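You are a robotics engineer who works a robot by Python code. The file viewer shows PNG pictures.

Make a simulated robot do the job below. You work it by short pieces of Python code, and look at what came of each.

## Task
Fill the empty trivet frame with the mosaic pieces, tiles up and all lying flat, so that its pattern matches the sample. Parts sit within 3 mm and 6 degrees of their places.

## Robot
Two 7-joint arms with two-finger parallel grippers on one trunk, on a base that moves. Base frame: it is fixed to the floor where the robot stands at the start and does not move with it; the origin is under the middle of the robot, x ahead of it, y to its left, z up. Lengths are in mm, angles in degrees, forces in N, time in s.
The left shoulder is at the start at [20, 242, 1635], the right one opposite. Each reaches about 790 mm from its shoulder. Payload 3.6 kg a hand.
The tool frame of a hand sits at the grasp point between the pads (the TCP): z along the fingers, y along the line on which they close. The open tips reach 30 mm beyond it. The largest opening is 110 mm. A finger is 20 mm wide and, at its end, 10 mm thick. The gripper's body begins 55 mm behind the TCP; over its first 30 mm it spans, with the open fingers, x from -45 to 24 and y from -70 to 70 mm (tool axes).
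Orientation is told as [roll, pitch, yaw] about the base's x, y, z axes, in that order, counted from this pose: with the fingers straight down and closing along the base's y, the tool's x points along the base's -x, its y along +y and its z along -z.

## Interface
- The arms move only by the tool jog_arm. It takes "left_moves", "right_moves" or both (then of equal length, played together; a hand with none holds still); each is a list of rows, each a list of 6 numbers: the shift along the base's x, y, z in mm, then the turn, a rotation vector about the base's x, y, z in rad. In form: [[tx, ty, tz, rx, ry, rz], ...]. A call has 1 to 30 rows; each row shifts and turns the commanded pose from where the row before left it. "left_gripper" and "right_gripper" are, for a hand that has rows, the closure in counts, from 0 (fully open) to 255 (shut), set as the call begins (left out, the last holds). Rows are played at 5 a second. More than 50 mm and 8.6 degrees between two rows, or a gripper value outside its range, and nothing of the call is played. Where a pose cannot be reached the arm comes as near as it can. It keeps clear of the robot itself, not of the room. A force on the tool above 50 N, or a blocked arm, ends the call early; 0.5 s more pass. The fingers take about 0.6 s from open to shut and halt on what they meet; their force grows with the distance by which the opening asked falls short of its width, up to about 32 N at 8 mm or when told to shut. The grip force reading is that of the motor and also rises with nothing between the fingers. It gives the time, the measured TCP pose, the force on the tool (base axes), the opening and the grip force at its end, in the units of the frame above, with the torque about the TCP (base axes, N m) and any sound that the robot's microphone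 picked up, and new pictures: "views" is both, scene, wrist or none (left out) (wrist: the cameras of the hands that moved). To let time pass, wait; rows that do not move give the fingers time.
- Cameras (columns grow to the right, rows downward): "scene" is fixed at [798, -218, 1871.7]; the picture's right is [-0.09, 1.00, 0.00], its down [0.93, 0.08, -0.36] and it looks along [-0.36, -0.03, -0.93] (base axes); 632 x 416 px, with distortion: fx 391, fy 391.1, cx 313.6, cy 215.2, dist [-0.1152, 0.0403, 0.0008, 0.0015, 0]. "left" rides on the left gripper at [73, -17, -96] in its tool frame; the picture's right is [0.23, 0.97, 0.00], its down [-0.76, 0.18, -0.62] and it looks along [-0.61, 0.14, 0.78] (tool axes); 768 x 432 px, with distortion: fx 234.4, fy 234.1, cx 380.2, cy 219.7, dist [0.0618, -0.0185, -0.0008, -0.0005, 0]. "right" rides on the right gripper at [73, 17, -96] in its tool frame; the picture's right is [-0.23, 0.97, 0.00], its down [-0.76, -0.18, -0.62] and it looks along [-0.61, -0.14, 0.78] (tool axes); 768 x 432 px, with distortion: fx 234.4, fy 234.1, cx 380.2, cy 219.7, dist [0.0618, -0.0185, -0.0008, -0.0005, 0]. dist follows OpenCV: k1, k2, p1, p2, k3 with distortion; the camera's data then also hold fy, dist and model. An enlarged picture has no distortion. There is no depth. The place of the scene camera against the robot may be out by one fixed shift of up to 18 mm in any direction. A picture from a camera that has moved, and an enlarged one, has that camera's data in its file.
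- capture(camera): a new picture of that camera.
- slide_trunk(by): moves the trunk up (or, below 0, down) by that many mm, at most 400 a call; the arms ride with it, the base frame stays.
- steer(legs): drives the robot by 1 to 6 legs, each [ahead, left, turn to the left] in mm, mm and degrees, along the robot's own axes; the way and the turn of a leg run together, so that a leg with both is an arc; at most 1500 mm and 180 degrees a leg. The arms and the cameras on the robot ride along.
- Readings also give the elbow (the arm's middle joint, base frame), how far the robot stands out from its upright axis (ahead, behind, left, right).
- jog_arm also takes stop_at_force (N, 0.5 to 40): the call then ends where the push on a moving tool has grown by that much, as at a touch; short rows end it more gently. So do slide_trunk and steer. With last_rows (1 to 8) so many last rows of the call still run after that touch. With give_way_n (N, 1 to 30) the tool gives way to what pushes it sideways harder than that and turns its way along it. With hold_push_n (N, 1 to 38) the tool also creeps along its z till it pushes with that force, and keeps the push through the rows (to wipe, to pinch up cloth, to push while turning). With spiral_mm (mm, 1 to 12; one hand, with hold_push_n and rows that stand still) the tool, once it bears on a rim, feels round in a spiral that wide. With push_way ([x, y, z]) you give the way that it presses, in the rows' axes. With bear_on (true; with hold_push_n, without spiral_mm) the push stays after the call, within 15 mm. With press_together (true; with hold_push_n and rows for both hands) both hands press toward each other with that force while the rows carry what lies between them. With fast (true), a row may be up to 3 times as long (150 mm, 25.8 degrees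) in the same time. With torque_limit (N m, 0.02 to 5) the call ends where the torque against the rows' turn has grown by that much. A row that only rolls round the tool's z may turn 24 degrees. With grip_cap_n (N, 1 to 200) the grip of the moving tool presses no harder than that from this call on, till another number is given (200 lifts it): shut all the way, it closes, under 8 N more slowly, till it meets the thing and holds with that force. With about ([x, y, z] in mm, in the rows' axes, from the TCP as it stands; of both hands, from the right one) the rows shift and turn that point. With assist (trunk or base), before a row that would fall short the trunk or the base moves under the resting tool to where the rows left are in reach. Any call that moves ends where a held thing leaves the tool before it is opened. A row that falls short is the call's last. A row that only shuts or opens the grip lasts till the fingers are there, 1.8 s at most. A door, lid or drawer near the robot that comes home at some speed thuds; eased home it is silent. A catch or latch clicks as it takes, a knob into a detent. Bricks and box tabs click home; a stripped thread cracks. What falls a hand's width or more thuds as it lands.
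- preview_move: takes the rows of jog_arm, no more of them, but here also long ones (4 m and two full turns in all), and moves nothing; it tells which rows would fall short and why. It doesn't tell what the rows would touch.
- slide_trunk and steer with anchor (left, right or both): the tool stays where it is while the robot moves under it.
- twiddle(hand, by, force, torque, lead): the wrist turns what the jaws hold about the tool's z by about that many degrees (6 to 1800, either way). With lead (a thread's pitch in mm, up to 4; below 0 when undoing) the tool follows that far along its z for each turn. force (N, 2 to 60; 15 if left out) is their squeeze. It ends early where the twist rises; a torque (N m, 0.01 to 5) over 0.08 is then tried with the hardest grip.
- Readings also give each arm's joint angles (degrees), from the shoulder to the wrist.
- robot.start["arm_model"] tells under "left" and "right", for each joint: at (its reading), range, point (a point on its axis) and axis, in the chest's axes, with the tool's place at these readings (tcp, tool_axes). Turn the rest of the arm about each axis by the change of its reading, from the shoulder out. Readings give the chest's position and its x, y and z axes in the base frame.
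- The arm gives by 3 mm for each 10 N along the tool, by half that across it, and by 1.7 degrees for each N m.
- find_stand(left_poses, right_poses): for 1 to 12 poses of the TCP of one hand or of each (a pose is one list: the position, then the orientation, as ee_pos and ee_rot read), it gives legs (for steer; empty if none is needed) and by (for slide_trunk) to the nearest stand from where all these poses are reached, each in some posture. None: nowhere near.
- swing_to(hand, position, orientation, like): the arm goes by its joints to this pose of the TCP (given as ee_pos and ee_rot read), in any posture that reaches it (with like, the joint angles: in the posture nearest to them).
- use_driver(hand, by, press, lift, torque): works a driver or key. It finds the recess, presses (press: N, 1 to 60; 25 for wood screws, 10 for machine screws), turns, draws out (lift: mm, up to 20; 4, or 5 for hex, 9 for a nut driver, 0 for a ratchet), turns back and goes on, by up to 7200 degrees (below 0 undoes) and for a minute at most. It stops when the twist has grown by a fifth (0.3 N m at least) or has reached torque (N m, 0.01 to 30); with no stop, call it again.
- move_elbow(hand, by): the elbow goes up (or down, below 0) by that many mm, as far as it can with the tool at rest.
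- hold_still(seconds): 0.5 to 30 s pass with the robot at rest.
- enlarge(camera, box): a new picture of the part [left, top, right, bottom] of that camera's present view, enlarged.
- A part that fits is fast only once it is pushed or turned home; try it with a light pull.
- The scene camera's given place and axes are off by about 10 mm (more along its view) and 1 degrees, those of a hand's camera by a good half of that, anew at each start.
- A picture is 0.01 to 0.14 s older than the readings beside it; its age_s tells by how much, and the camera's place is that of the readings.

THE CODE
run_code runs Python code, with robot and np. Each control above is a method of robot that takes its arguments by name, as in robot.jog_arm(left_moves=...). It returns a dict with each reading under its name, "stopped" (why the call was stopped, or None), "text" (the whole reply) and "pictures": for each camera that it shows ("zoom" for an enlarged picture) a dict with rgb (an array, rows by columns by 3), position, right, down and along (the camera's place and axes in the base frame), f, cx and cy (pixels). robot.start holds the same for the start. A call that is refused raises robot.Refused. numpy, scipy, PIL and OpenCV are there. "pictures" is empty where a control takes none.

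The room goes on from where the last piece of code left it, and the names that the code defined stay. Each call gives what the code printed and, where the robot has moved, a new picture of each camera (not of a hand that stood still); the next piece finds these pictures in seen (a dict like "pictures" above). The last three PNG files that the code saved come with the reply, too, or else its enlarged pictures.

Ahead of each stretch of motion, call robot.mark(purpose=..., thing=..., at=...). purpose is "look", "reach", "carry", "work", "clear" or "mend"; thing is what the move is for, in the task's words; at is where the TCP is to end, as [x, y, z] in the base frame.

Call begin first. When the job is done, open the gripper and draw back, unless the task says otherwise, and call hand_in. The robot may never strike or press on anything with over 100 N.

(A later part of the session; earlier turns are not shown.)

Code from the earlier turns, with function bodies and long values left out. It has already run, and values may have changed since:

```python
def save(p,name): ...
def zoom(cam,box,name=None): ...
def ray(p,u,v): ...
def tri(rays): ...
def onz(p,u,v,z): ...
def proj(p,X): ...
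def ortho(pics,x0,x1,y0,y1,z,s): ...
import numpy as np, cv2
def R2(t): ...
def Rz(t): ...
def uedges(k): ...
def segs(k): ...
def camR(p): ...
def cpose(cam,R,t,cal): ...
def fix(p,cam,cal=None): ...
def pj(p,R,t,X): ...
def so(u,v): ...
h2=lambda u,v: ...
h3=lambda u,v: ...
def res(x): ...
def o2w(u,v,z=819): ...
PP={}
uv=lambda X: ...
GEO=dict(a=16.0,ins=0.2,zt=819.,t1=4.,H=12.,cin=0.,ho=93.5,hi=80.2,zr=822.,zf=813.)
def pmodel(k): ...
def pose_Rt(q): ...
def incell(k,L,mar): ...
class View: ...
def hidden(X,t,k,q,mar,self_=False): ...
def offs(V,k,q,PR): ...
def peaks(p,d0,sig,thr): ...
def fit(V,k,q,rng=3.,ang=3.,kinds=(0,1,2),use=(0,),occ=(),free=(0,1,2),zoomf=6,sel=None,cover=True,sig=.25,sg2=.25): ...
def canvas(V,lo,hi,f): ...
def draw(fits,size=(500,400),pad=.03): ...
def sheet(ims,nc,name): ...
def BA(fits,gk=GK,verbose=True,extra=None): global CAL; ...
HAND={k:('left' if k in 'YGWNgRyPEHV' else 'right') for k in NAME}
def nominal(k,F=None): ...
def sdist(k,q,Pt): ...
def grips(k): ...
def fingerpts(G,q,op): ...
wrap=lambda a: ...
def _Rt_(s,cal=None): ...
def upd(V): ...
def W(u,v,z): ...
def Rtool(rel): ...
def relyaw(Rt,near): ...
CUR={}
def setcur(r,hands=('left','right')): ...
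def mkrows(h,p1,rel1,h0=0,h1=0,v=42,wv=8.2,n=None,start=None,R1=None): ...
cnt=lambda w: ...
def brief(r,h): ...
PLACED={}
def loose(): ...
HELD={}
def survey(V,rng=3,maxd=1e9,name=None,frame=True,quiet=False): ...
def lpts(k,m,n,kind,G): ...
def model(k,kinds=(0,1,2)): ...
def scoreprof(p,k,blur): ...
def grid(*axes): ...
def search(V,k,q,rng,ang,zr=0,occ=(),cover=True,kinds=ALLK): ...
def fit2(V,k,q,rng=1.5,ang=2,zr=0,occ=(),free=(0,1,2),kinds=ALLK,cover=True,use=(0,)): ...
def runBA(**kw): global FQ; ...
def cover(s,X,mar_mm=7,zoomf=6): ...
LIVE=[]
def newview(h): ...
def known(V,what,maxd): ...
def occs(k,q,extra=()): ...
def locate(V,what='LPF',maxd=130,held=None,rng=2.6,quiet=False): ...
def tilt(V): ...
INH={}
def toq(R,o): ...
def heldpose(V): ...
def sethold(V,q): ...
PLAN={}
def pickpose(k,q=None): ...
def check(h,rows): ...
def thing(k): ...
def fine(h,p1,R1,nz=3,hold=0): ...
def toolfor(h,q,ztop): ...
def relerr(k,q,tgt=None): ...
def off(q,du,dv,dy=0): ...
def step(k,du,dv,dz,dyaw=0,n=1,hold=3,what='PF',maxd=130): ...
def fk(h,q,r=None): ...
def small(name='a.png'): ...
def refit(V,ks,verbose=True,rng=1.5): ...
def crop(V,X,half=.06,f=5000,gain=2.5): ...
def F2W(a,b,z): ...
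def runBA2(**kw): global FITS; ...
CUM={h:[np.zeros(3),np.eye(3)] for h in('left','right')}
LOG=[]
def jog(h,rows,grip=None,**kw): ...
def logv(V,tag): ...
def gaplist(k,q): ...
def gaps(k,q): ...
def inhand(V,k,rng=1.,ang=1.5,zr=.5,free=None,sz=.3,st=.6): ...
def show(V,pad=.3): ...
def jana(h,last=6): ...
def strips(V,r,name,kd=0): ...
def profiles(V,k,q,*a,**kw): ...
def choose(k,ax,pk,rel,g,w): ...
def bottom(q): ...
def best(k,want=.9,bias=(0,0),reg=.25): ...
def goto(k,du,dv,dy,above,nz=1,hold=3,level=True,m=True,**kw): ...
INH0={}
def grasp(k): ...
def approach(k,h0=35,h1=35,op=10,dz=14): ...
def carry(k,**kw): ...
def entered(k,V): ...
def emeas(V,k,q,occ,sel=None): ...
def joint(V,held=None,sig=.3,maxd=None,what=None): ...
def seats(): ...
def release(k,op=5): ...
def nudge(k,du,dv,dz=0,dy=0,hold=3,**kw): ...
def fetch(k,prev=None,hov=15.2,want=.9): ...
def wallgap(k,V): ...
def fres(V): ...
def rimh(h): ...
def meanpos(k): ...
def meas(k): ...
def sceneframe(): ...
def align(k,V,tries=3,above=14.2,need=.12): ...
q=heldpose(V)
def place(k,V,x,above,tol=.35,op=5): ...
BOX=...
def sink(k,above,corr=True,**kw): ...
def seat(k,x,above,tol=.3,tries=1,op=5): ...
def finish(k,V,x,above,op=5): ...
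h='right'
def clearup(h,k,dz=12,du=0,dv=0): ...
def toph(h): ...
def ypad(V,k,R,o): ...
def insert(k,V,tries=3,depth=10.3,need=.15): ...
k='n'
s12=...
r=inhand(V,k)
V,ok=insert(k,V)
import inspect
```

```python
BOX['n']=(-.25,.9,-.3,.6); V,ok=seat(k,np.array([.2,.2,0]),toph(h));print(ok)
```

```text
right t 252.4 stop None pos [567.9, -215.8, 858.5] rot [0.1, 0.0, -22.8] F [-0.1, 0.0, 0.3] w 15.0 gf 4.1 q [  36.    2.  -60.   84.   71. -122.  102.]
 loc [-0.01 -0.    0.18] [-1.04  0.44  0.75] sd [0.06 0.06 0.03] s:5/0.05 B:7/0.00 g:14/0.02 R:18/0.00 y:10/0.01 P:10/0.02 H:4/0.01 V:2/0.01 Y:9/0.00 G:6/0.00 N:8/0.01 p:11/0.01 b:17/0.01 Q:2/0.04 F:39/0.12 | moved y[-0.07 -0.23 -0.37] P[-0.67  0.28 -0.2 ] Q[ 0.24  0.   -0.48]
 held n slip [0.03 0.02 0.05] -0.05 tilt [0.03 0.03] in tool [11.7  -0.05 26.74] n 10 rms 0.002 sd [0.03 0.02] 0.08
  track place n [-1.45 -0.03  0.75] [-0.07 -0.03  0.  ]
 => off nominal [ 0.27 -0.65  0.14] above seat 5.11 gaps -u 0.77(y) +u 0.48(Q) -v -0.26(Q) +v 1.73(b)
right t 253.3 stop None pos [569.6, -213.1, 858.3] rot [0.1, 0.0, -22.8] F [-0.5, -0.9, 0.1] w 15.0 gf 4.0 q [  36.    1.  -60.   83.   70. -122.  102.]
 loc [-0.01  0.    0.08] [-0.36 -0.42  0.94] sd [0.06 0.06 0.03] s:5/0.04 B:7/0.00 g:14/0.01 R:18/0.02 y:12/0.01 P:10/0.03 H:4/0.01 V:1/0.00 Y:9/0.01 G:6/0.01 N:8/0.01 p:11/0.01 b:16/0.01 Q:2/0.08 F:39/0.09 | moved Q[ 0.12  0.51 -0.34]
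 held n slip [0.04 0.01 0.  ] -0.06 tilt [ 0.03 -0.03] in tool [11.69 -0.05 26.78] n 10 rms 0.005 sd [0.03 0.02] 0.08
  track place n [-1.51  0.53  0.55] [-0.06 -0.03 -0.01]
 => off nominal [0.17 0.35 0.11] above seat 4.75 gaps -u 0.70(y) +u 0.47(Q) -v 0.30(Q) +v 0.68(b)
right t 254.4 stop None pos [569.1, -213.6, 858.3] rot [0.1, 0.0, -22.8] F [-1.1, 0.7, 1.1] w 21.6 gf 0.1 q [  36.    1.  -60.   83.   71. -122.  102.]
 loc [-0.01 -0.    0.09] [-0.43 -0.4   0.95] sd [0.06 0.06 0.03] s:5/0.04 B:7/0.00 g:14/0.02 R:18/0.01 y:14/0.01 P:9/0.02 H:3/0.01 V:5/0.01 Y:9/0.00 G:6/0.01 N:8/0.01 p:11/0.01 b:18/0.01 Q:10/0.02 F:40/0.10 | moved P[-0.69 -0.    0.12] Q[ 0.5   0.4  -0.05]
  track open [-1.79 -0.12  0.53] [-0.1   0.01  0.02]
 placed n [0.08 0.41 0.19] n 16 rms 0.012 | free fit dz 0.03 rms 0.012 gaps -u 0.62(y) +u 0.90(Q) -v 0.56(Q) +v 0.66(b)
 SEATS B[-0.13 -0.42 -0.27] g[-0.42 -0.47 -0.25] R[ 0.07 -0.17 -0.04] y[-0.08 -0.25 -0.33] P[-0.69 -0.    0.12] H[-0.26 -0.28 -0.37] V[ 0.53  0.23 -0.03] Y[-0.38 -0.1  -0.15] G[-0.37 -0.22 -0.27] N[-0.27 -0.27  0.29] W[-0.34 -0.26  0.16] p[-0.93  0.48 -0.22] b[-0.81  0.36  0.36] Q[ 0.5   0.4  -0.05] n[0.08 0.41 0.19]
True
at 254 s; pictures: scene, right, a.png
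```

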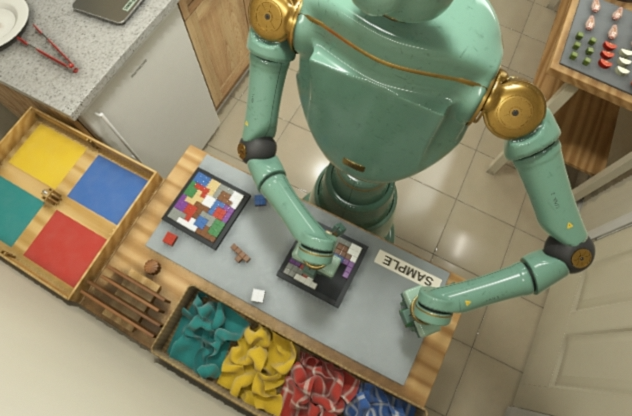

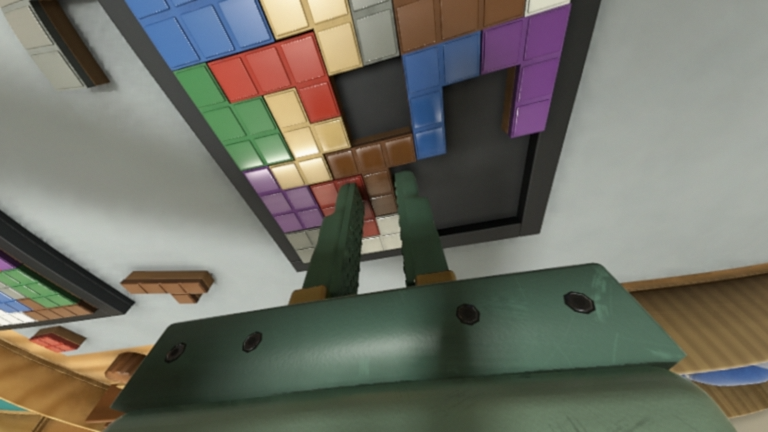

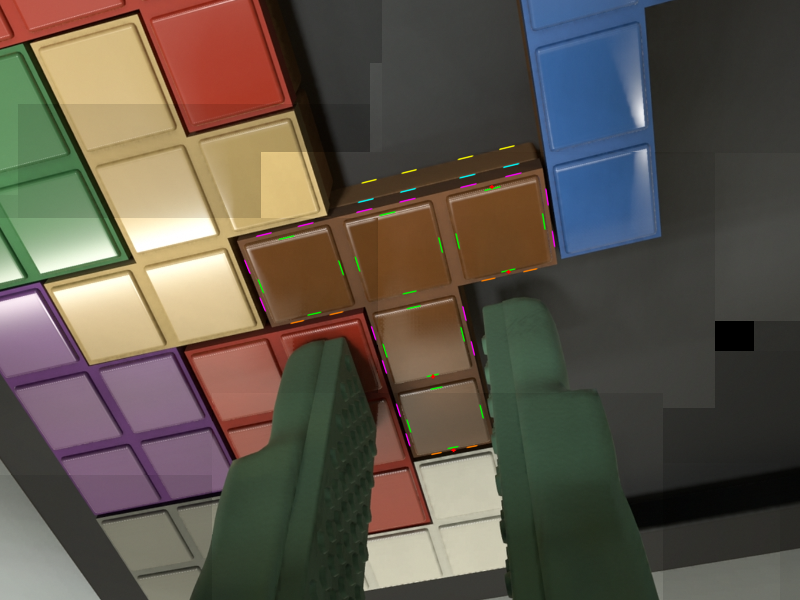

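```python
choose('w',1,17,0,(0,0),31.5);print(PLAN['w'],best('w'));print(gaplist('w',off(nominal('w'),*best('w')[0])))
choose('r',1,3,0,(0,0),31.5);print(PLAN['r'],best('r'));print(gaplist('r',off(nominal('r'),*best('r')[0])))
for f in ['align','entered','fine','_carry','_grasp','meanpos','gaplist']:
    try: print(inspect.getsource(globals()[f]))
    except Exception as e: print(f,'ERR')
```

```text
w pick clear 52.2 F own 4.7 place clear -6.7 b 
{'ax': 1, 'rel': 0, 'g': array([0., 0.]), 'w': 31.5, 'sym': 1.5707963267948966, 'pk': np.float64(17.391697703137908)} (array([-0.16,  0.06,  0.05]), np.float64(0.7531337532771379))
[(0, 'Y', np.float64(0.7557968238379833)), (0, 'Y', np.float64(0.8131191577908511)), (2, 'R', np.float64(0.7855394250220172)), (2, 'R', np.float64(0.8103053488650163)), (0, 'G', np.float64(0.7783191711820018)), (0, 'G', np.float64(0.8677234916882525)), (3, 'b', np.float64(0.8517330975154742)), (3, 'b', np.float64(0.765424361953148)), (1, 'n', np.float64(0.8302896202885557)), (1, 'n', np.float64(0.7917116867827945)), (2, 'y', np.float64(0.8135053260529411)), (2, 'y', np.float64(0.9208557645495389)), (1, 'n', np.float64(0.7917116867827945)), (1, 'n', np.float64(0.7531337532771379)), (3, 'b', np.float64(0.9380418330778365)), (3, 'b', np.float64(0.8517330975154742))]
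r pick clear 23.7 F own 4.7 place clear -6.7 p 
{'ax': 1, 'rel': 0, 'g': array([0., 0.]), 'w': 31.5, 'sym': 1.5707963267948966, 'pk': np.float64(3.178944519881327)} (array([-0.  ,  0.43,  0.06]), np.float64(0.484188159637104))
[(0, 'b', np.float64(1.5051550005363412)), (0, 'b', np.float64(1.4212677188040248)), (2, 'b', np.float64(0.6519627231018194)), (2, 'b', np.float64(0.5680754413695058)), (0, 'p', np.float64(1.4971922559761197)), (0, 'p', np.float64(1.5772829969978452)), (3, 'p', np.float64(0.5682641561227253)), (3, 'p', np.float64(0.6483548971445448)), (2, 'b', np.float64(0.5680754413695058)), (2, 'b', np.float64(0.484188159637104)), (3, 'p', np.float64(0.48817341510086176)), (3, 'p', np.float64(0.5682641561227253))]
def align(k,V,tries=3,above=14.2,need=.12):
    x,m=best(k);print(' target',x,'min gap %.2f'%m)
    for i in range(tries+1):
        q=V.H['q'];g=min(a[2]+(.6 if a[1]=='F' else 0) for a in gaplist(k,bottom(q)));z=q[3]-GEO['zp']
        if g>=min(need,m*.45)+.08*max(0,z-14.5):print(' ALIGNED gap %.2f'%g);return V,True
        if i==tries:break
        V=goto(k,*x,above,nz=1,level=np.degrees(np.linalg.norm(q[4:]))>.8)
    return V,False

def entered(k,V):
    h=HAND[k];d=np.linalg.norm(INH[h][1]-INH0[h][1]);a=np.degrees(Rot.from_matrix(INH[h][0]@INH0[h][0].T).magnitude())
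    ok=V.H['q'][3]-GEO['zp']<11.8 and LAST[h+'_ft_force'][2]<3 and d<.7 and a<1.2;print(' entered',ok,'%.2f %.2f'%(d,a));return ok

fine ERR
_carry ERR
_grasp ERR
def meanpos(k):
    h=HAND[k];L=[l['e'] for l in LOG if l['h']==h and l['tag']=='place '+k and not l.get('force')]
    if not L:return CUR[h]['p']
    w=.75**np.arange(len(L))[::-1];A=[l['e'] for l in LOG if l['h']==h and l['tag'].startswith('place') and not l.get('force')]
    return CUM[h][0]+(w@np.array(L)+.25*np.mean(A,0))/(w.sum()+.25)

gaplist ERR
at 254 s; pictures: none, as the robot has not moved
```

```python
k='w';h=HAND[k];V=fetch(k,'n',hov=15)
```

```text
right t 255.2 stop None pos [568.4, -215.0, 870.4] rot [0.2, 0.0, -22.8] F [-0.8, -0.5, 0.4] w 21.6 gf 0.0 q [  37.    1.  -59.   85.   73. -126.  105.]
right t 257.1 stop None pos [653.8, -362.5, 861.9] rot [0.0, 0.1, -5.5] F [-0.8, -0.1, -0.2] w 41.9 gf 0.0 q [  49.    6.  -50.   60.   71. -109.   56.]
 loc [-0.03  0.02 -0.03] [ 0.75 -0.15  0.67] sd [0.06 0.07 0.06] w:12/0.04 m:7/0.02 V:6/0.07 F:13/0.08 tcp [ 653.72 -361.5   861.57] tilt [0.   0.24]
  track hover [ 0.29 -1.23  0.4 ] [-0.11  0.18 -0.32]
 err [ 0.55 -0.86 -0.38] -0.07
right t 258.2 stop None pos [653.5, -359.6, 847.5] rot [0.0, 0.1, -5.8] F [0.5, 0.1, 0.0] w 41.9 gf 0.1 q [  49.    5.  -51.   57.   69. -106.   54.]
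right t 259.3 stop None pos [653.3, -360.1, 848.0] rot [-0.1, -0.3, -5.7] F [0.0, 0.7, 1.8] w 30.9 gf 8.7 q [  49.    5.  -51.   58.   69. -105.   54.]
 loc [-0.   0.   0.2] [-1.14  0.68 -0.09] sd [0.07 0.14 0.2 ] m:7/0.01 V:5/0.19 F:15/0.01 tcp [ 652.83 -358.71  848.43] tilt [ 0.03 -0.19]
  track grip [-0.78  0.41  0.89] [-0.01  0.01 -0.21]
 held w slip [-0.04 -0.03  0.06] -0.17 tilt [-0.   -0.03] in tool [-0.2  -0.1  26.83] n 25 rms 0.095 sd [0.1  0.04] 0.12
 gripped w dz 0.06 [-0.2  -0.1  26.83] 25 0.095
right t 262.4 stop None pos [531.1, -188.3, 868.6] rot [-0.2, -0.1, -22.3] F [-0.1, 0.3, -0.4] w 30.8 gf 8.4 q [  32.    2.  -62.   93.   73. -131.  112.]
 loc [-0.06  0.05  0.2 ] [-0.97 -0.51  1.94] sd [0.04 0.05 0.03] s:14/0.07 B:16/0.02 g:10/0.02 R:14/0.02 y:6/0.01 P:4/0.03 H:2/0.02 V:10/0.03 Y:20/0.01 G:24/0.01 N:20/0.02 W:14/0.01 p:10/0.01 b:8/0.00 Q:9/0.02 n:8/0.01 F:57/0.04 | moved 
 held w slip [-0.03  0.02  0.03] 0.02 tilt [-0.17  0.11] in tool [-0.16 -0.1  26.8 ] n 25 rms 0.097 sd [0.09 0.05] 0.17
  track place w [-0.79  1.55  0.16] [-0.18  0.09  0.05]
 => off nominal [0.37 0.67 0.28] above seat 15.23 gaps -u 1.22(G) +u 0.25(n) -v 1.30(R) +v 0.24(b)
at 262 s; pictures: scene, right, a.png
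```

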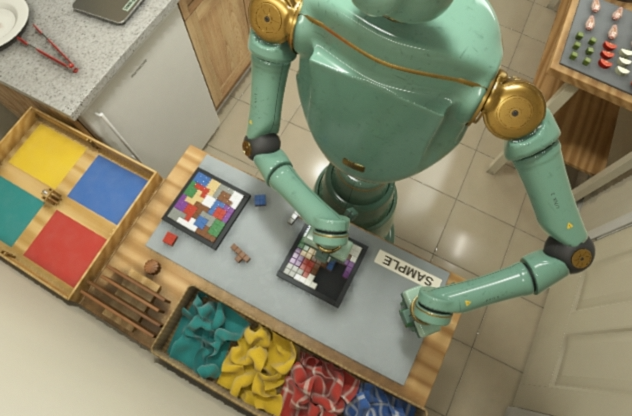

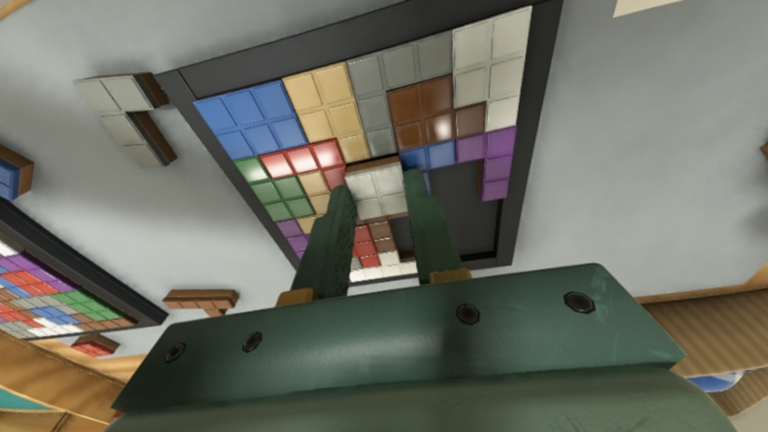

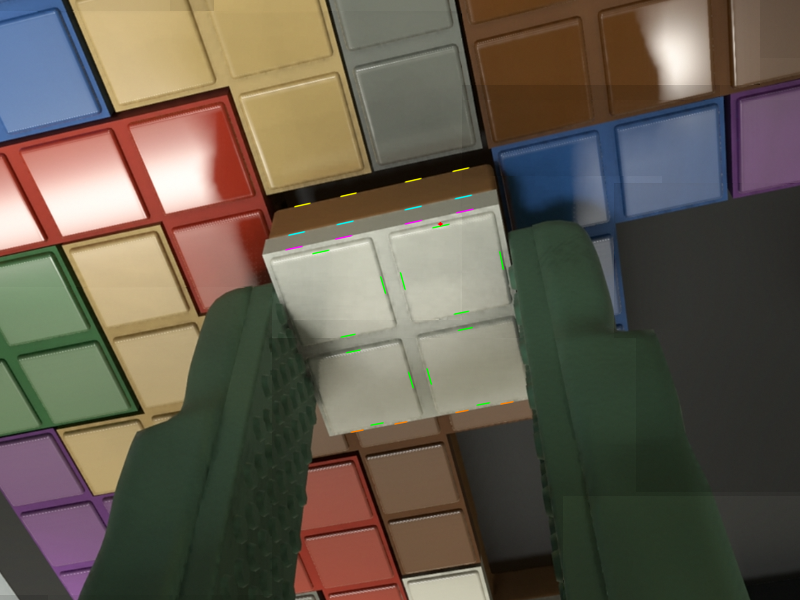

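```python
V,ok=insert(k,V)
if ok:
    BOX['w']=(-1.2,1.2,-1.2,1.2);V,ok=seat(k,np.array([-.2,0,0]),toph(h))
print(ok)
```

```text
target [-0.15  0.04  0.07] min gap 0.74
 ALIGNED gap 0.24
right t 263.3 stop None pos [528.1, -187.4, 862.7] rot [-0.2, -0.1, -22.3] F [0.3, 0.7, -0.5] w 30.8 gf 8.2 q [  32.    2.  -62.   92.   72. -129.  111.]
 loc [ 0.05 -0.04  0.11] [-0.87 -0.57  0.32] sd [0.05 0.06 0.03] s:12/0.05 B:16/0.01 g:9/0.01 R:9/0.01 y:4/0.00 P:4/0.01 H:2/0.01 V:10/0.02 Y:18/0.01 G:22/0.01 N:14/0.01 W:12/0.00 p:10/0.01 b:7/0.01 Q:9/0.01 n:8/0.01 F:57/0.07 | moved 
 held w slip [-0.05  0.02  0.07] 0.01 tilt [-0.28  0.04] in tool [-0.15 -0.1  26.75] n 25 rms 0.185 sd [0.09 0.06] 0.17
  track place w [-1.28  1.4  -0.28] [-0.27  0.08  0.06]
 => off nominal [-0.57 -0.08  0.28] above seat 9.90 gaps -u 0.30(G) +u 1.19(n) -v 0.51(R) +v 1.03(b)
 entered True 0.09 0.13
right t 264.2 stop None pos [528.5, -189.2, 859.2] rot [-0.2, -0.1, -22.3] F [-0.8, -0.2, -0.5] w 31.0 gf 4.7 q [  31.    2.  -62.   91.   71. -128.  110.]
 loc [-0.    0.04  0.23] [-1.27 -0.39  0.3 ] sd [0.05 0.05 0.03] s:12/0.04 B:16/0.00 g:9/0.01 R:9/0.01 y:4/0.01 P:4/0.01 H:2/0.02 V:10/0.03 Y:18/0.01 G:22/0.01 N:14/0.01 W:12/0.01 p:10/0.02 b:7/0.01 Q:9/0.00 n:8/0.01 F:47/0.03 | moved 
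 held w slip [-0.02  0.01  0.01] -0.01 tilt [-0.2   0.16] in tool [-0.18 -0.1  26.82] n 24 rms 0.085 sd [0.09 0.06] 0.17
  track place w [-1.27  1.43  0.56] [-0.24  0.05  0.06]
 => off nominal [-0.29  0.05  0.27] above seat 5.45 gaps -u 0.56(G) +u 0.96(n) -v 0.67(R) +v 0.88(b)
right t 265.6 stop None pos [528.1, -189.4, 859.3] rot [-0.3, 0.0, -22.3] F [0.3, 0.7, -0.1] w 36.3 gf 0.1 q [  31.    2.  -62.   91.   71. -128.  110.]
 loc [0.   0.03 0.22] [-1.3  -0.41  0.28] sd [0.05 0.05 0.03] s:12/0.05 B:16/0.00 g:9/0.01 R:11/0.01 y:6/0.00 P:3/0.01 H:5/0.03 V:14/0.06 Y:18/0.01 G:22/0.01 N:14/0.00 W:12/0.01 p:10/0.02 b:12/0.01 Q:9/0.01 n:14/0.00 F:46/0.04 | moved H[ 0.63  0.87 -0.45] b[-0.77  0.5   0.41]
  track open [-1.51  1.09  0.65] [-0.27  0.12  0.07]
 placed w [-0.42 -0.06  0.31] n 12 rms 0.018 | free fit dz 0.14 rms 0.010 gaps -u 0.43(G) +u 1.06(n) -v 0.64(R) +v 1.07(b)
 SEATS B[-0.06 -0.43 -0.25] g[-0.31 -0.5  -0.31] R[ 0.13 -0.21  0.  ] y[-0.02 -0.26 -0.29] P[-0.55 -0.01  0.16] H[ 0.63  0.87 -0.45] V[ 0.68  0.3  -0.09] Y[-0.33 -0.15 -0.09] G[-0.35 -0.28 -0.14] N[-0.22 -0.32  0.56] W[-0.3  -0.35  0.2 ] p[-0.89  0.46 -0.15] b[-0.77  0.5   0.41] Q[0.71 0.39 0.01] n[0.12 0.4  0.23] w[-0.42 -0.06  0.31]
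True
at 266 s; pictures: scene, right, a.png
```

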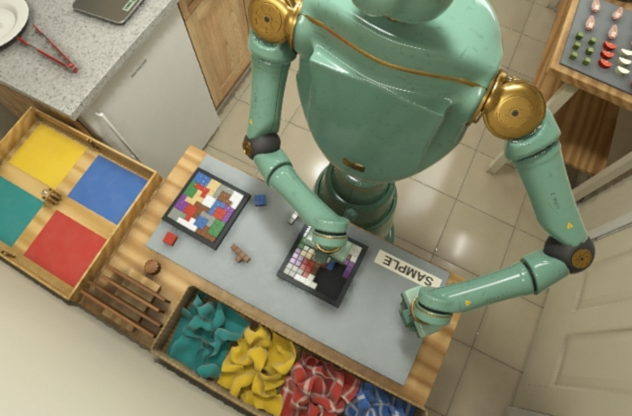

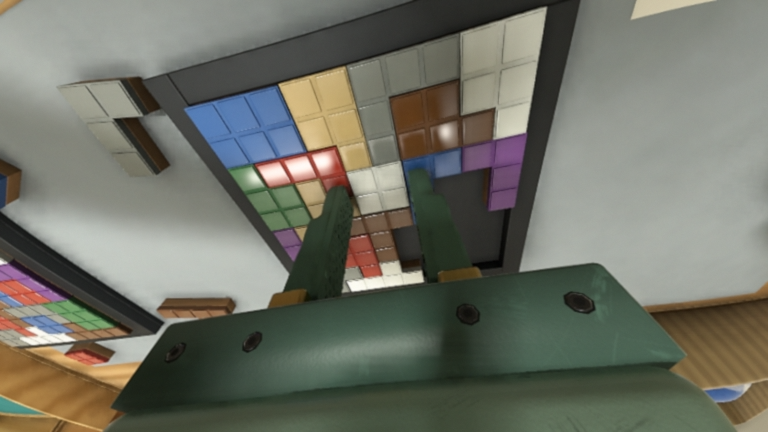

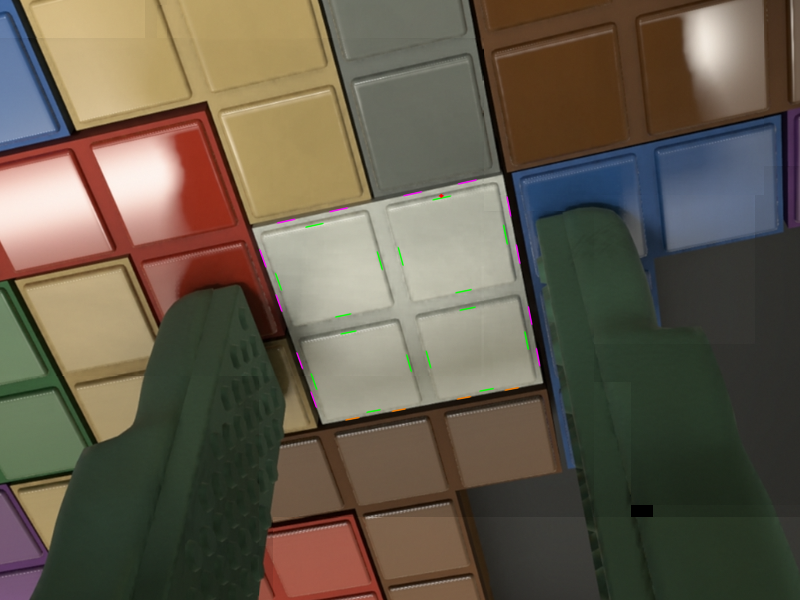

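```python
PLACED['H']=off(nominal('H'),-.24,-.29,-.35)
k='r';h=HAND[k];choose('r',1,3,0,(0,0),31.5);print(best('r',.9));V=fetch(k,'w',hov=15)
```

```text
r pick clear 23.7 F own 4.7 place clear -6.7 p 
(array([-0.  ,  0.51,  0.12]), np.float64(0.4127971479231355))
right t 266.4 stop None pos [530.9, -189.4, 871.1] rot [-0.2, 0.0, -22.2] F [-0.1, 0.1, 0.1] w 36.3 gf 0.0 q [  32.    2.  -61.   93.   74. -132.  113.]
right t 269.6 stop None pos [516.8, -629.9, 860.9] rot [0.1, 0.1, -20.1] F [0.4, -0.7, -0.6] w 41.3 gf 0.0 q [  36.   36.  -30.   70.   79. -107.   42.]
 loc [-0.    0.    0.01] [-1.05 -0.86  0.02] sd [0.11 0.1  0.18] r:12/0.01 tcp [ 515.61 -629.34  860.26] tilt [0.08 0.  ]
  track hover [-0.62  0.36 -0.94] [-0.19  0.19 -0.26]
 err [-2.12 -0.21 -1.68] -0.23
right t 270.7 stop None pos [519.0, -630.1, 849.7] rot [0.1, 0.1, -20.1] F [-0.1, -0.6, 0.0] w 41.3 gf 0.1 q [  37.   35.  -30.   68.   77. -105.   40.]
right t 271.8 stop None pos [518.6, -630.1, 848.8] rot [0.3, -0.4, -19.6] F [-0.1, 0.4, 1.5] w 31.0 gf 9.6 q [  36.   35.  -30.   68.   77. -104.   39.]
Traceback (most recent call last):
  File "code97", line 2, in <module>
    k='r';h=HAND[k];choose('r',1,3,0,(0,0),31.5);print(best('r',.9));V=fetch(k,'w',hov=15)
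                                                                       ~~~~~^^^^^^^^^^^^^^
  File "code57", line 5, in fetch
    V=approach(k);V=grasp(k);x,m=best(k,want);carry(k,hov=hov,du=x[0],dv=x[1]);V=meas(k);show(V);return V
                    ~~~~~^^^
  File "code47", line 5, in grasp
    V=_grasp(k);INH0[V.cam]=INH[V.cam];return V
ValueError: need at least one array to concatenate
at 272 s; pictures: scene, right, 3345_zoom.png, 3346_zoom.png
```

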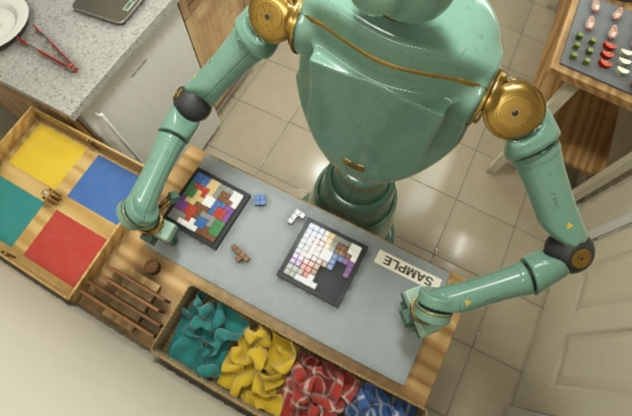

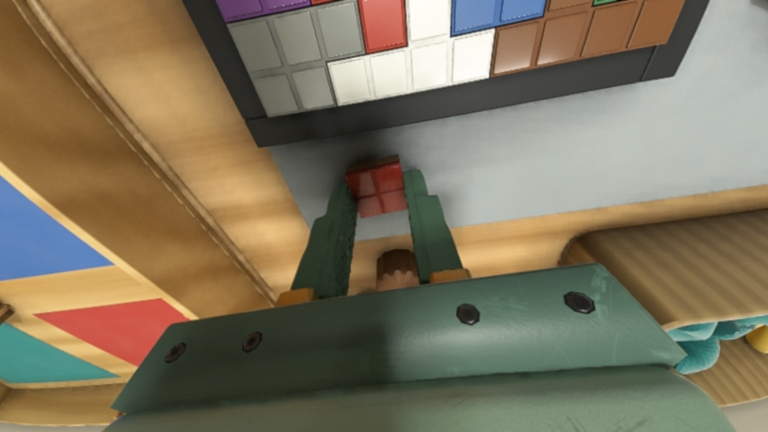

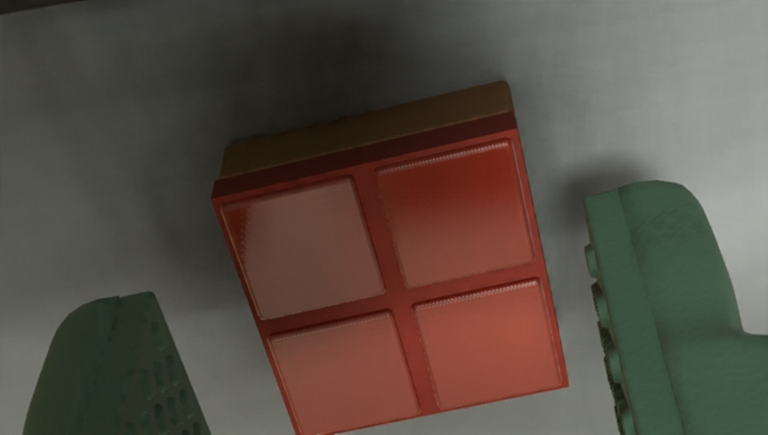

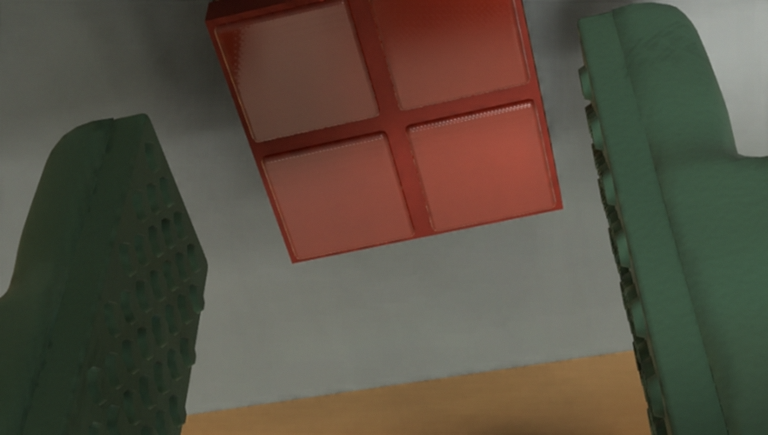

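```python
V=LIVE[-1];print(V.dv,HELD,INH[h]);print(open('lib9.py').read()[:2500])
V.dv=LIVE[-2].dv.copy();upd(V);print(V.tcp,tilt(V),CUR[h])
q=heldpose(V);r=fit2(V,k,np.r_[q[:3],GEO['zt']],rng=1.8,ang=2,zr=.8,free=(0,1,2,3),occ=occs(k,q));print(r['q'],r['q'][3]-GEO['zt'],PP[k],r['n_'],r['rms']);sethold(V,r['q']);r=inhand(V,k,sz=.5,st=.25);show(V)
```

```text
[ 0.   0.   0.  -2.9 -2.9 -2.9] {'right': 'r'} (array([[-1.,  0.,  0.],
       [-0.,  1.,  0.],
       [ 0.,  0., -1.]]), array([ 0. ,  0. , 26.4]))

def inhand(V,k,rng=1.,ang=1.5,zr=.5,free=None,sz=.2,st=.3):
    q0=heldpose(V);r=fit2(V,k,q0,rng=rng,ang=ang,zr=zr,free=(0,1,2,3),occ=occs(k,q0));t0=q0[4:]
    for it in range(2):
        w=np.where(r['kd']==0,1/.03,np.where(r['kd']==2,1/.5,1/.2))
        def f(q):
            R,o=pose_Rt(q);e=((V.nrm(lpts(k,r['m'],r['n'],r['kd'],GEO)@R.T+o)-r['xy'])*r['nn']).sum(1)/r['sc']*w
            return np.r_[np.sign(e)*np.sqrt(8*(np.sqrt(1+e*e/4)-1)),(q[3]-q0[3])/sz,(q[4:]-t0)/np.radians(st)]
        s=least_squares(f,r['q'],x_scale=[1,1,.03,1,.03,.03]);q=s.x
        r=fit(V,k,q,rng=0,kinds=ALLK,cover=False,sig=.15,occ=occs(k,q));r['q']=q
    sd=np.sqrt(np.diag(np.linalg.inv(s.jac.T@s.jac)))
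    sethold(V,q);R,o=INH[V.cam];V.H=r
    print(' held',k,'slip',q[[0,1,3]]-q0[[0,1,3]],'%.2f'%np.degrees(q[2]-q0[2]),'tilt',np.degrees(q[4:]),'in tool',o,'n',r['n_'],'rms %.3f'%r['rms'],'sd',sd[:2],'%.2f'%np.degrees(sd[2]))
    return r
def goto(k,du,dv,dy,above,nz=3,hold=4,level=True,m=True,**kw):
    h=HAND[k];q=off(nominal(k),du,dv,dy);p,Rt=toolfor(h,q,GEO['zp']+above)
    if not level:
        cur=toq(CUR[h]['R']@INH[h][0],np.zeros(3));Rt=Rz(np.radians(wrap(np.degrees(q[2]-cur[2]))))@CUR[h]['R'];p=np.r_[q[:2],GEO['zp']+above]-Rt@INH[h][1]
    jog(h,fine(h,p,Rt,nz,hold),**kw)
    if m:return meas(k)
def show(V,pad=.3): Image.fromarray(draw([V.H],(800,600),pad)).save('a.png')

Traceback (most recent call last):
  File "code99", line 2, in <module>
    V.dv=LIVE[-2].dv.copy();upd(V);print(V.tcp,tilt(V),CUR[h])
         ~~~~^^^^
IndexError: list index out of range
at 272 s; pictures: none, as the robot has not moved
```

```python
V.dv=np.array([0,0,0,-1.05,-.86,0.02]);upd(V);print(V.tcp,tilt(V),CUR[h],CUM[h][0]+LOG[-1]['e'],pickpose(k))
q=heldpose(V);r=fit2(V,k,q,rng=1.8,ang=2,zr=1.2,free=(0,1,2,3),occ=occs(k,q));print(r['q'],r['q'][3]-GEO['zt'],PP[k],r['n_'],r['rms']);q=r['q'].copy();q[4:]=0;sethold(V,q);r=inhand(V,k,sz=.6,st=.25);show(V)
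```

```text
[ 517.36 -631.25  849.07] [ 0.14 -0.32] {'p': array([ 518.6, -630.1,  848.8]), 'R': array([[-0.94,  0.34,  0.01],
       [ 0.34,  0.94,  0.  ],
       [-0.01,  0.01, -1.  ]]), 'rel': np.float64(3.333615300879733), 'w': 31.0} [ 517.73 -629.14  847.95] (array([ 517.73, -629.14,  847.95]), np.float64(3.1789445198813553))
[ 517.07 -631.06   -0.33  821.21    0.     -0.01] -0.33337447342955784 [ 517.73 -629.14   -1.92] 25 0.1360195296378266
 held r slip [-0.04 -0.04  0.09] -0.36 tilt [-0.01 -0.05] in tool [ 0.48 -0.09 27.76] n 25 rms 0.139 sd [0.16 0.07] 0.15
at 272 s; pictures: a.png
```

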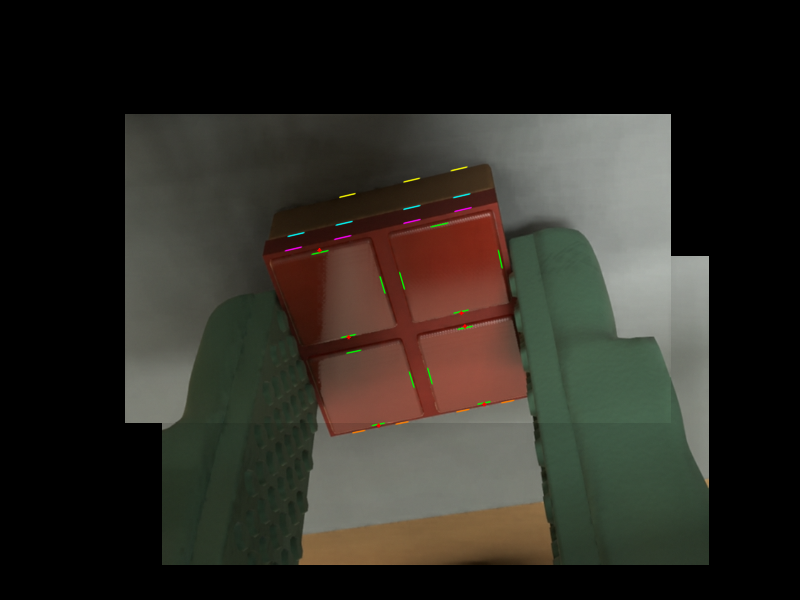

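```python
print(np.c_[r['kd'],r['m'],r['n'],r['e']]);zoom('right',[320,140,448,230],'z.png')
```

```text
[[ 0.   -1.   -0.29 -1.    0.   -0.01]
 [ 0.   -1.   -0.71 -1.    0.    0.02]
 [ 0.   -1.    0.71 -1.    0.   -0.08]
 [ 0.   -1.    0.29 -1.    0.   -0.05]
 [ 4.    1.   -0.71  1.    0.   -0.07]
 [ 4.    1.   -0.29  1.    0.   -0.05]
 [ 4.    1.    0.29  1.    0.   -0.02]
 [ 4.    1.    0.71  1.    0.    0.  ]
 [ 1.   -1.   -0.29 -1.    0.    0.05]
 [ 1.   -1.   -0.71 -1.    0.    0.07]
 [ 1.   -1.    0.71 -1.    0.   -0.01]
 [ 1.   -1.    0.29 -1.    0.    0.02]
 [ 2.   -1.   -0.29 -1.    0.   -0.03]
 [ 2.   -1.    0.71 -1.    0.   -0.12]
 [ 2.   -1.    0.29 -1.    0.   -0.08]
 [ 3.    0.   -0.5   1.    0.    0.21]
 [ 3.   -1.   -0.5  -1.    0.    0.31]
 [ 3.   -0.5   0.    0.    1.   -0.04]
 [ 3.    0.    0.5   1.    0.    0.25]
 [ 3.   -1.    0.5  -1.    0.    0.16]
 [ 3.   -0.5   1.    0.    1.   -0.03]
 [ 3.   -0.5   0.    0.   -1.    0.02]
 [ 3.    1.   -0.5   1.    0.    0.23]
 [ 3.    0.   -0.5  -1.    0.   -0.15]
 [ 3.    0.5   0.    0.    1.    0.17]
 [ 3.    1.    0.5   1.    0.    0.25]
 [ 3.    0.    0.5  -1.    0.    0.25]
 [ 3.    0.5   0.    0.   -1.   -0.03]]
at 272 s; pictures: z.png
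```

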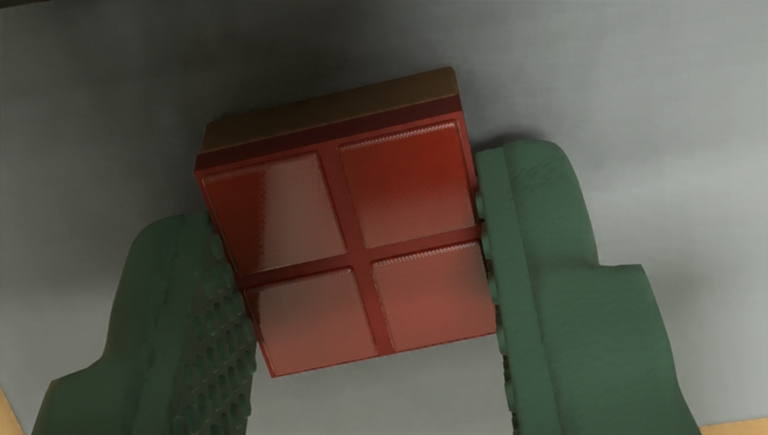

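```python
INH0[h]=INH[h];CUR[h]['R']=V.Rt.copy();carry(k,hov=15,du=0,dv=.45);V=meas(k);refit(V,'bp');print(gaps(k,bottom(V.H['q'])));show(V)
```

```text
right t 276.3 stop None pos [563.7, -151.3, 869.7] rot [0.0, -0.1, -23.0] F [-1.0, -0.6, -0.3] w 31.0 gf 9.3 q [  36.   -6.  -63.   81.   70. -126.  110.]
 loc [-0.02 -0.    0.13] [-0.08 -0.46  1.08] sd [0.06 0.05 0.04] B:16/0.01 g:10/0.01 R:16/0.01 y:12/0.01 P:10/0.05 V:2/0.01 Y:14/0.02 G:18/0.01 N:20/0.01 W:16/0.02 p:14/0.01 b:12/0.01 Q:6/0.04 n:5/0.00 w:8/0.00 F:47/0.04 | moved 
 held r slip [-0.04  0.    0.04] 0.02 tilt [-0.09  0.17] in tool [ 0.51 -0.1  27.73] n 25 rms 0.117 sd [0.09 0.05] 0.17
  track place r [-1.15  0.24  0.84] [-0.1   0.1   0.13]
 => off nominal [ 0.09 -0.32  0.19] above seat 15.86 gaps -u 1.46(b) -v -0.43(b) +v 1.22(p)
 seats b[-0.5   0.5   0.42](11/0.01) p[-0.9   0.43 -0.23](14/0.02)
-u 1.22(b) -v -0.44(b) +v 1.19(p)
at 276 s; pictures: scene, right, a.png
```

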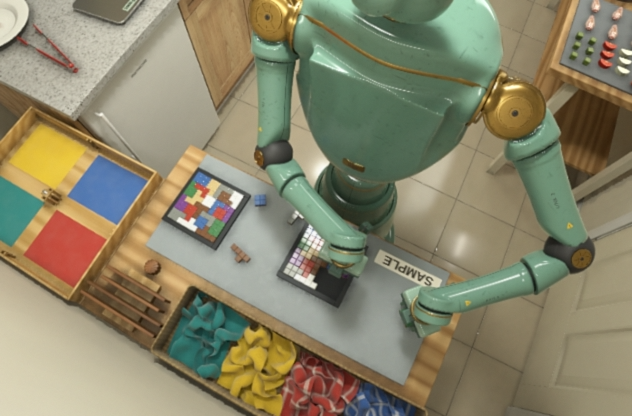

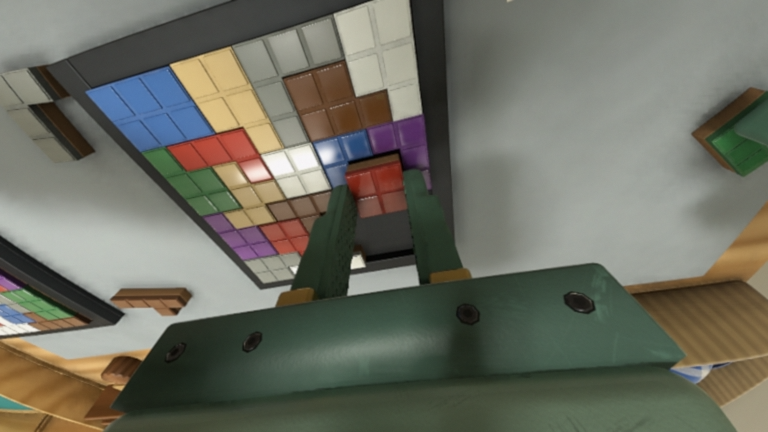

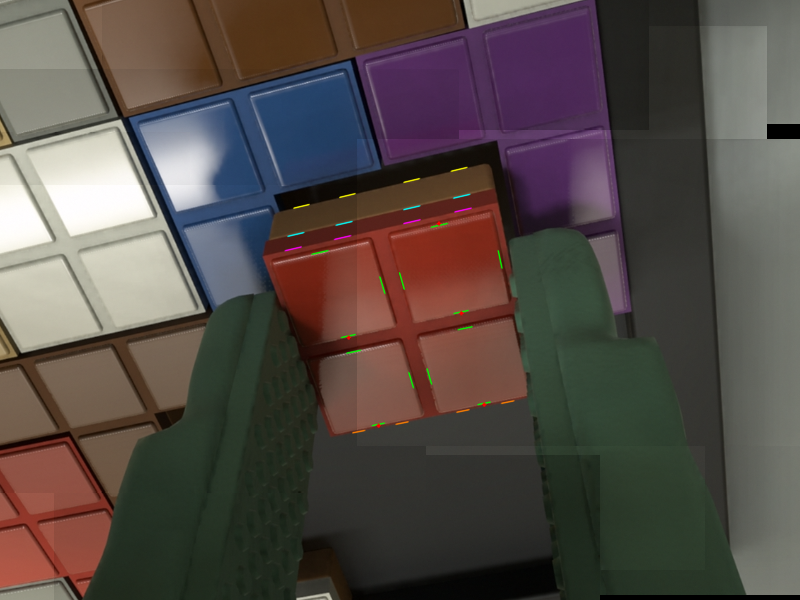

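```python
V,ok=insert(k,V);print(ok)
```

```text
target [-0.    0.48  0.09] min gap 0.37
right t 277.2 stop None pos [564.1, -152.1, 867.8] rot [0.0, -0.1, -23.0] F [-0.1, -0.7, -0.7] w 31.0 gf 9.5 q [  36.   -6.  -63.   80.   69. -125.  109.]
 loc [0.02 0.05 0.18] [0.18 1.33 0.64] sd [0.06 0.05 0.04] B:16/0.01 g:10/0.01 R:16/0.01 y:12/0.02 P:10/0.03 V:2/0.03 Y:14/0.01 G:18/0.00 N:20/0.01 W:16/0.01 p:14/0.02 b:11/0.01 Q:6/0.02 n:6/0.01 w:8/0.01 F:48/0.04 | moved 
 held r slip [-0.02 -0.    0.03] -0.00 tilt [-0.12  0.15] in tool [ 0.5  -0.1  27.74] n 25 rms 0.116 sd [0.09 0.05] 0.17
  track place r [-0.62 -0.29  0.17] [-0.11  0.05  0.15]
 => off nominal [ 0.65 -0.16  0.18] above seat 13.47 gaps -u 1.78(b) -v -0.29(b) +v 1.01(p)
right t 278.1 stop None pos [564.6, -150.9, 867.9] rot [0.0, -0.1, -23.0] F [0.0, -0.3, -1.0] w 31.0 gf 9.5 q [  36.   -7.  -63.   80.   69. -125.  109.]
 loc [ 0.03 -0.02  0.15] [-1.03 -0.28  0.32] sd [0.06 0.05 0.04] B:16/0.01 g:10/0.01 R:16/0.02 y:12/0.01 P:10/0.02 V:3/0.00 Y:14/0.01 G:18/0.01 N:20/0.01 W:16/0.01 p:14/0.01 b:12/0.01 Q:6/0.02 n:6/0.01 w:8/0.01 F:48/0.03 | moved 
 held r slip [-0.02 -0.    0.02] -0.02 tilt [-0.12  0.23] in tool [ 0.49 -0.1  27.74] n 25 rms 0.112 sd [0.09 0.05] 0.17
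  track place r [-0.35  0.48  0.4 ] [-0.14  0.1   0.12]
 => off nominal [0.56 0.93 0.14] above seat 13.99 gaps -u 1.68(b) -v 0.78(b) +v -0.04(p)
right t 279.0 stop None pos [563.9, -151.3, 868.5] rot [0.0, -0.1, -23.0] F [0.7, -0.1, -0.1] w 31.0 gf 10.0 q [  36.   -6.  -63.   80.   69. -125.  109.]
 loc [-0.02  0.03  0.14] [0.31 0.23 0.5 ] sd [0.06 0.05 0.04] B:16/0.00 g:10/0.03 R:16/0.01 y:12/0.01 P:10/0.02 V:2/0.01 Y:14/0.01 G:18/0.01 N:20/0.01 W:16/0.02 p:14/0.01 b:11/0.01 Q:6/0.01 n:6/0.00 w:8/0.02 F:49/0.03 | moved 
 held r slip [-0.03  0.    0.03] -0.01 tilt [-0.11  0.16] in tool [ 0.51 -0.1  27.73] n 25 rms 0.115 sd [0.09 0.05] 0.17
  track place r [-0.8   0.33 -0.01] [-0.11  0.08  0.13]
 => off nominal [-0.07  0.64  0.15] above seat 13.60 gaps -u 1.06(b) -v 0.51(b) +v 0.23(p)
 ALIGNED gap 0.23
right t 279.9 stop None pos [563.4, -150.8, 865.0] rot [0.1, 0.0, -23.1] F [0.5, 0.4, -0.3] w 31.0 gf 9.3 q [  36.   -6.  -63.   80.   69. -124.  109.]
 loc [0.03 0.02 0.19] [-0.04 -0.21 -0.45] sd [0.07 0.05 0.04] B:16/0.00 g:10/0.02 R:16/0.01 y:12/0.01 P:10/0.03 V:2/0.01 Y:14/0.01 G:18/0.01 N:20/0.01 W:16/0.01 p:13/0.02 b:11/0.01 Q:6/0.01 n:6/0.00 w:8/0.00 F:48/0.04 | moved 
 held r slip [-0.02 -0.    0.03] 0.03 tilt [-0.14  0.16] in tool [ 0.49 -0.1  27.74] n 25 rms 0.116 sd [0.09 0.05] 0.17
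  track place r [-0.71  0.57  0.08] [-0.14  0.04  0.1 ]
 => off nominal [0.08 0.73 0.16] above seat 10.39 gaps -u 1.25(b) -v 0.62(b) +v 0.14(p)
 entered True 0.03 0.03
True
at 280 s; pictures: scene, right, a.png
```

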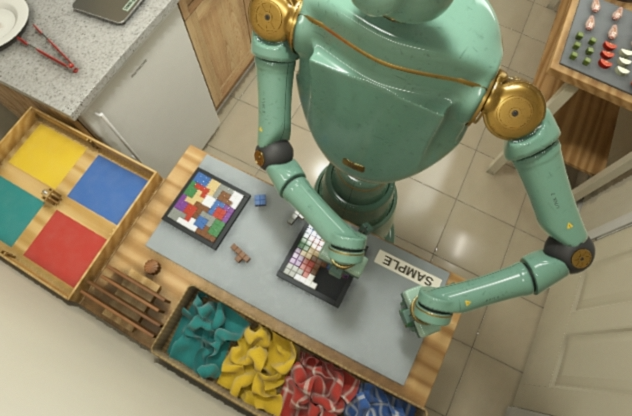

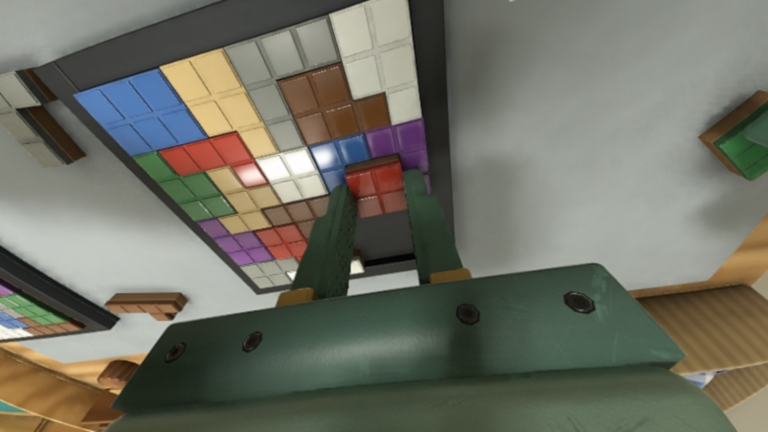

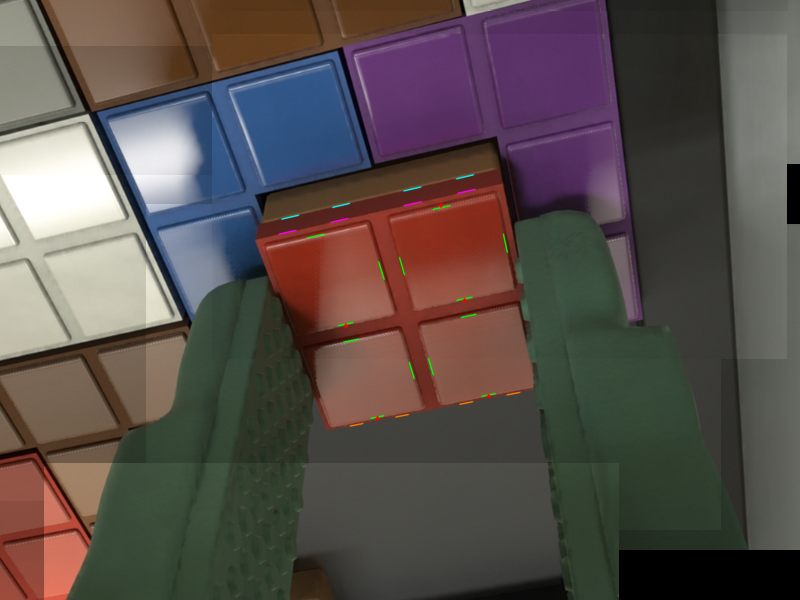

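```python
BOX['r']=(-1.6,-.15,-.3,1.2);V,ok=seat(k,np.array([-.7,.48,0]),toph(h)+.3);print(ok)
```

```text
right t 280.8 stop None pos [562.7, -150.1, 857.8] rot [0.1, -0.1, -23.0] F [1.0, -0.3, 1.5] w 31.0 gf 4.5 q [  36.   -6.  -64.   79.   68. -122.  108.]
 loc [0.03 0.09 0.25] [-0.36  0.26  0.14] sd [0.07 0.05 0.04] B:16/0.01 g:10/0.02 R:14/0.01 y:12/0.02 P:10/0.02 V:2/0.02 Y:14/0.01 G:18/0.00 N:20/0.01 W:17/0.01 p:10/0.01 b:9/0.01 Q:6/0.01 n:5/0.00 w:7/0.01 F:49/0.04 | moved b[-0.96  0.38  0.43]
 held r slip [-0.   -0.01  0.02] 0.07 tilt [-0.2   0.01] in tool [ 0.48 -0.1  27.74] n 25 rms 0.119 sd [0.09 0.05] 0.17
  track place r [-1.76 -0.09 -0.17] [-0.13  0.02  0.13]
 => off nominal [-1.69 -0.    0.24] above seat 3.81 gaps -u -0.18(p) -v 0.00(b) +v 0.77(p)
right t 281.9 stop None pos [562.0, -148.5, 858.0] rot [0.1, -0.1, -23.2] F [0.6, -0.2, -0.1] w 31.0 gf 4.7 q [  36.   -6.  -64.   79.   68. -122.  108.]
 loc [0.01 0.03 0.11] [-0.96 -0.98  0.66] sd [0.07 0.05 0.04] B:16/0.01 g:10/0.01 R:14/0.01 y:12/0.01 P:10/0.02 V:2/0.01 Y:14/0.01 G:18/0.01 N:20/0.02 W:17/0.01 p:10/0.02 b:9/0.00 Q:6/0.02 n:5/0.00 w:8/0.00 F:48/0.05 | moved 
 held r slip [-0.02 -0.    0.03] 0.02 tilt [-0.09  0.21] in tool [ 0.49 -0.1  27.74] n 25 rms 0.116 sd [0.09 0.05] 0.17
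  track place r [-1.84  0.47 -0.31] [-0.11  0.08  0.09]
 => off nominal [-1.33  0.81  0.14] above seat 3.85 gaps -u 0.15(p) -v 0.77(b) +v 0.09(p)
right t 282.9 stop None pos [562.0, -148.3, 858.0] rot [0.0, 0.0, -23.0] F [-0.2, 0.7, 1.8] w 38.0 gf 0.1 q [  36.   -7.  -63.   79.   68. -122.  108.]
 loc [-0.    0.04  0.12] [-0.94 -0.9   0.63] sd [0.07 0.05 0.04] B:16/0.01 g:10/0.01 R:14/0.01 y:12/0.02 P:10/0.02 V:3/0.00 Y:14/0.00 G:18/0.00 N:20/0.00 W:17/0.01 p:12/0.02 b:13/0.02 Q:5/0.01 n:5/0.03 w:7/0.01 F:47/0.04 | moved R[ 0.   -0.35 -0.12] p[-0.71 -0.35 -0.01] b[-0.62  0.29  0.86] n[ 0.32 -0.19  0.97] w[-0.37 -0.92  0.36]
  track open [-1.94  0.71 -0.4 ] [-0.17  0.15  0.12]
 placed r [-0.84 -0.02  0.28] n 12 rms 0.024 | free fit dz -0.18 rms 0.014 gaps -u 0.36(p) -v -0.09(b) +v 0.17(p)
 SEATS B[-0.16 -0.37 -0.25] g[-0.42 -0.47 -0.27] R[ 0.   -0.35 -0.12] y[-0.11 -0.29 -0.33] P[-0.7  -0.02  0.25] H[-0.24 -0.29 -0.35] V[ 0.61  0.23 -0.05] Y[-0.41 -0.09 -0.12] G[-0.41 -0.22 -0.19] N[-0.5  -0.27  0.45] W[-0.39 -0.34 -0.08] p[-0.71 -0.35 -0.01] b[-0.62  0.29  0.86] Q[0.61 0.2  0.08] n[ 0.32 -0.19  0.97] w[-0.37 -0.92  0.36] r[-0.84 -0.02  0.28]
True
at 283 s; pictures: scene, right, a.png
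```

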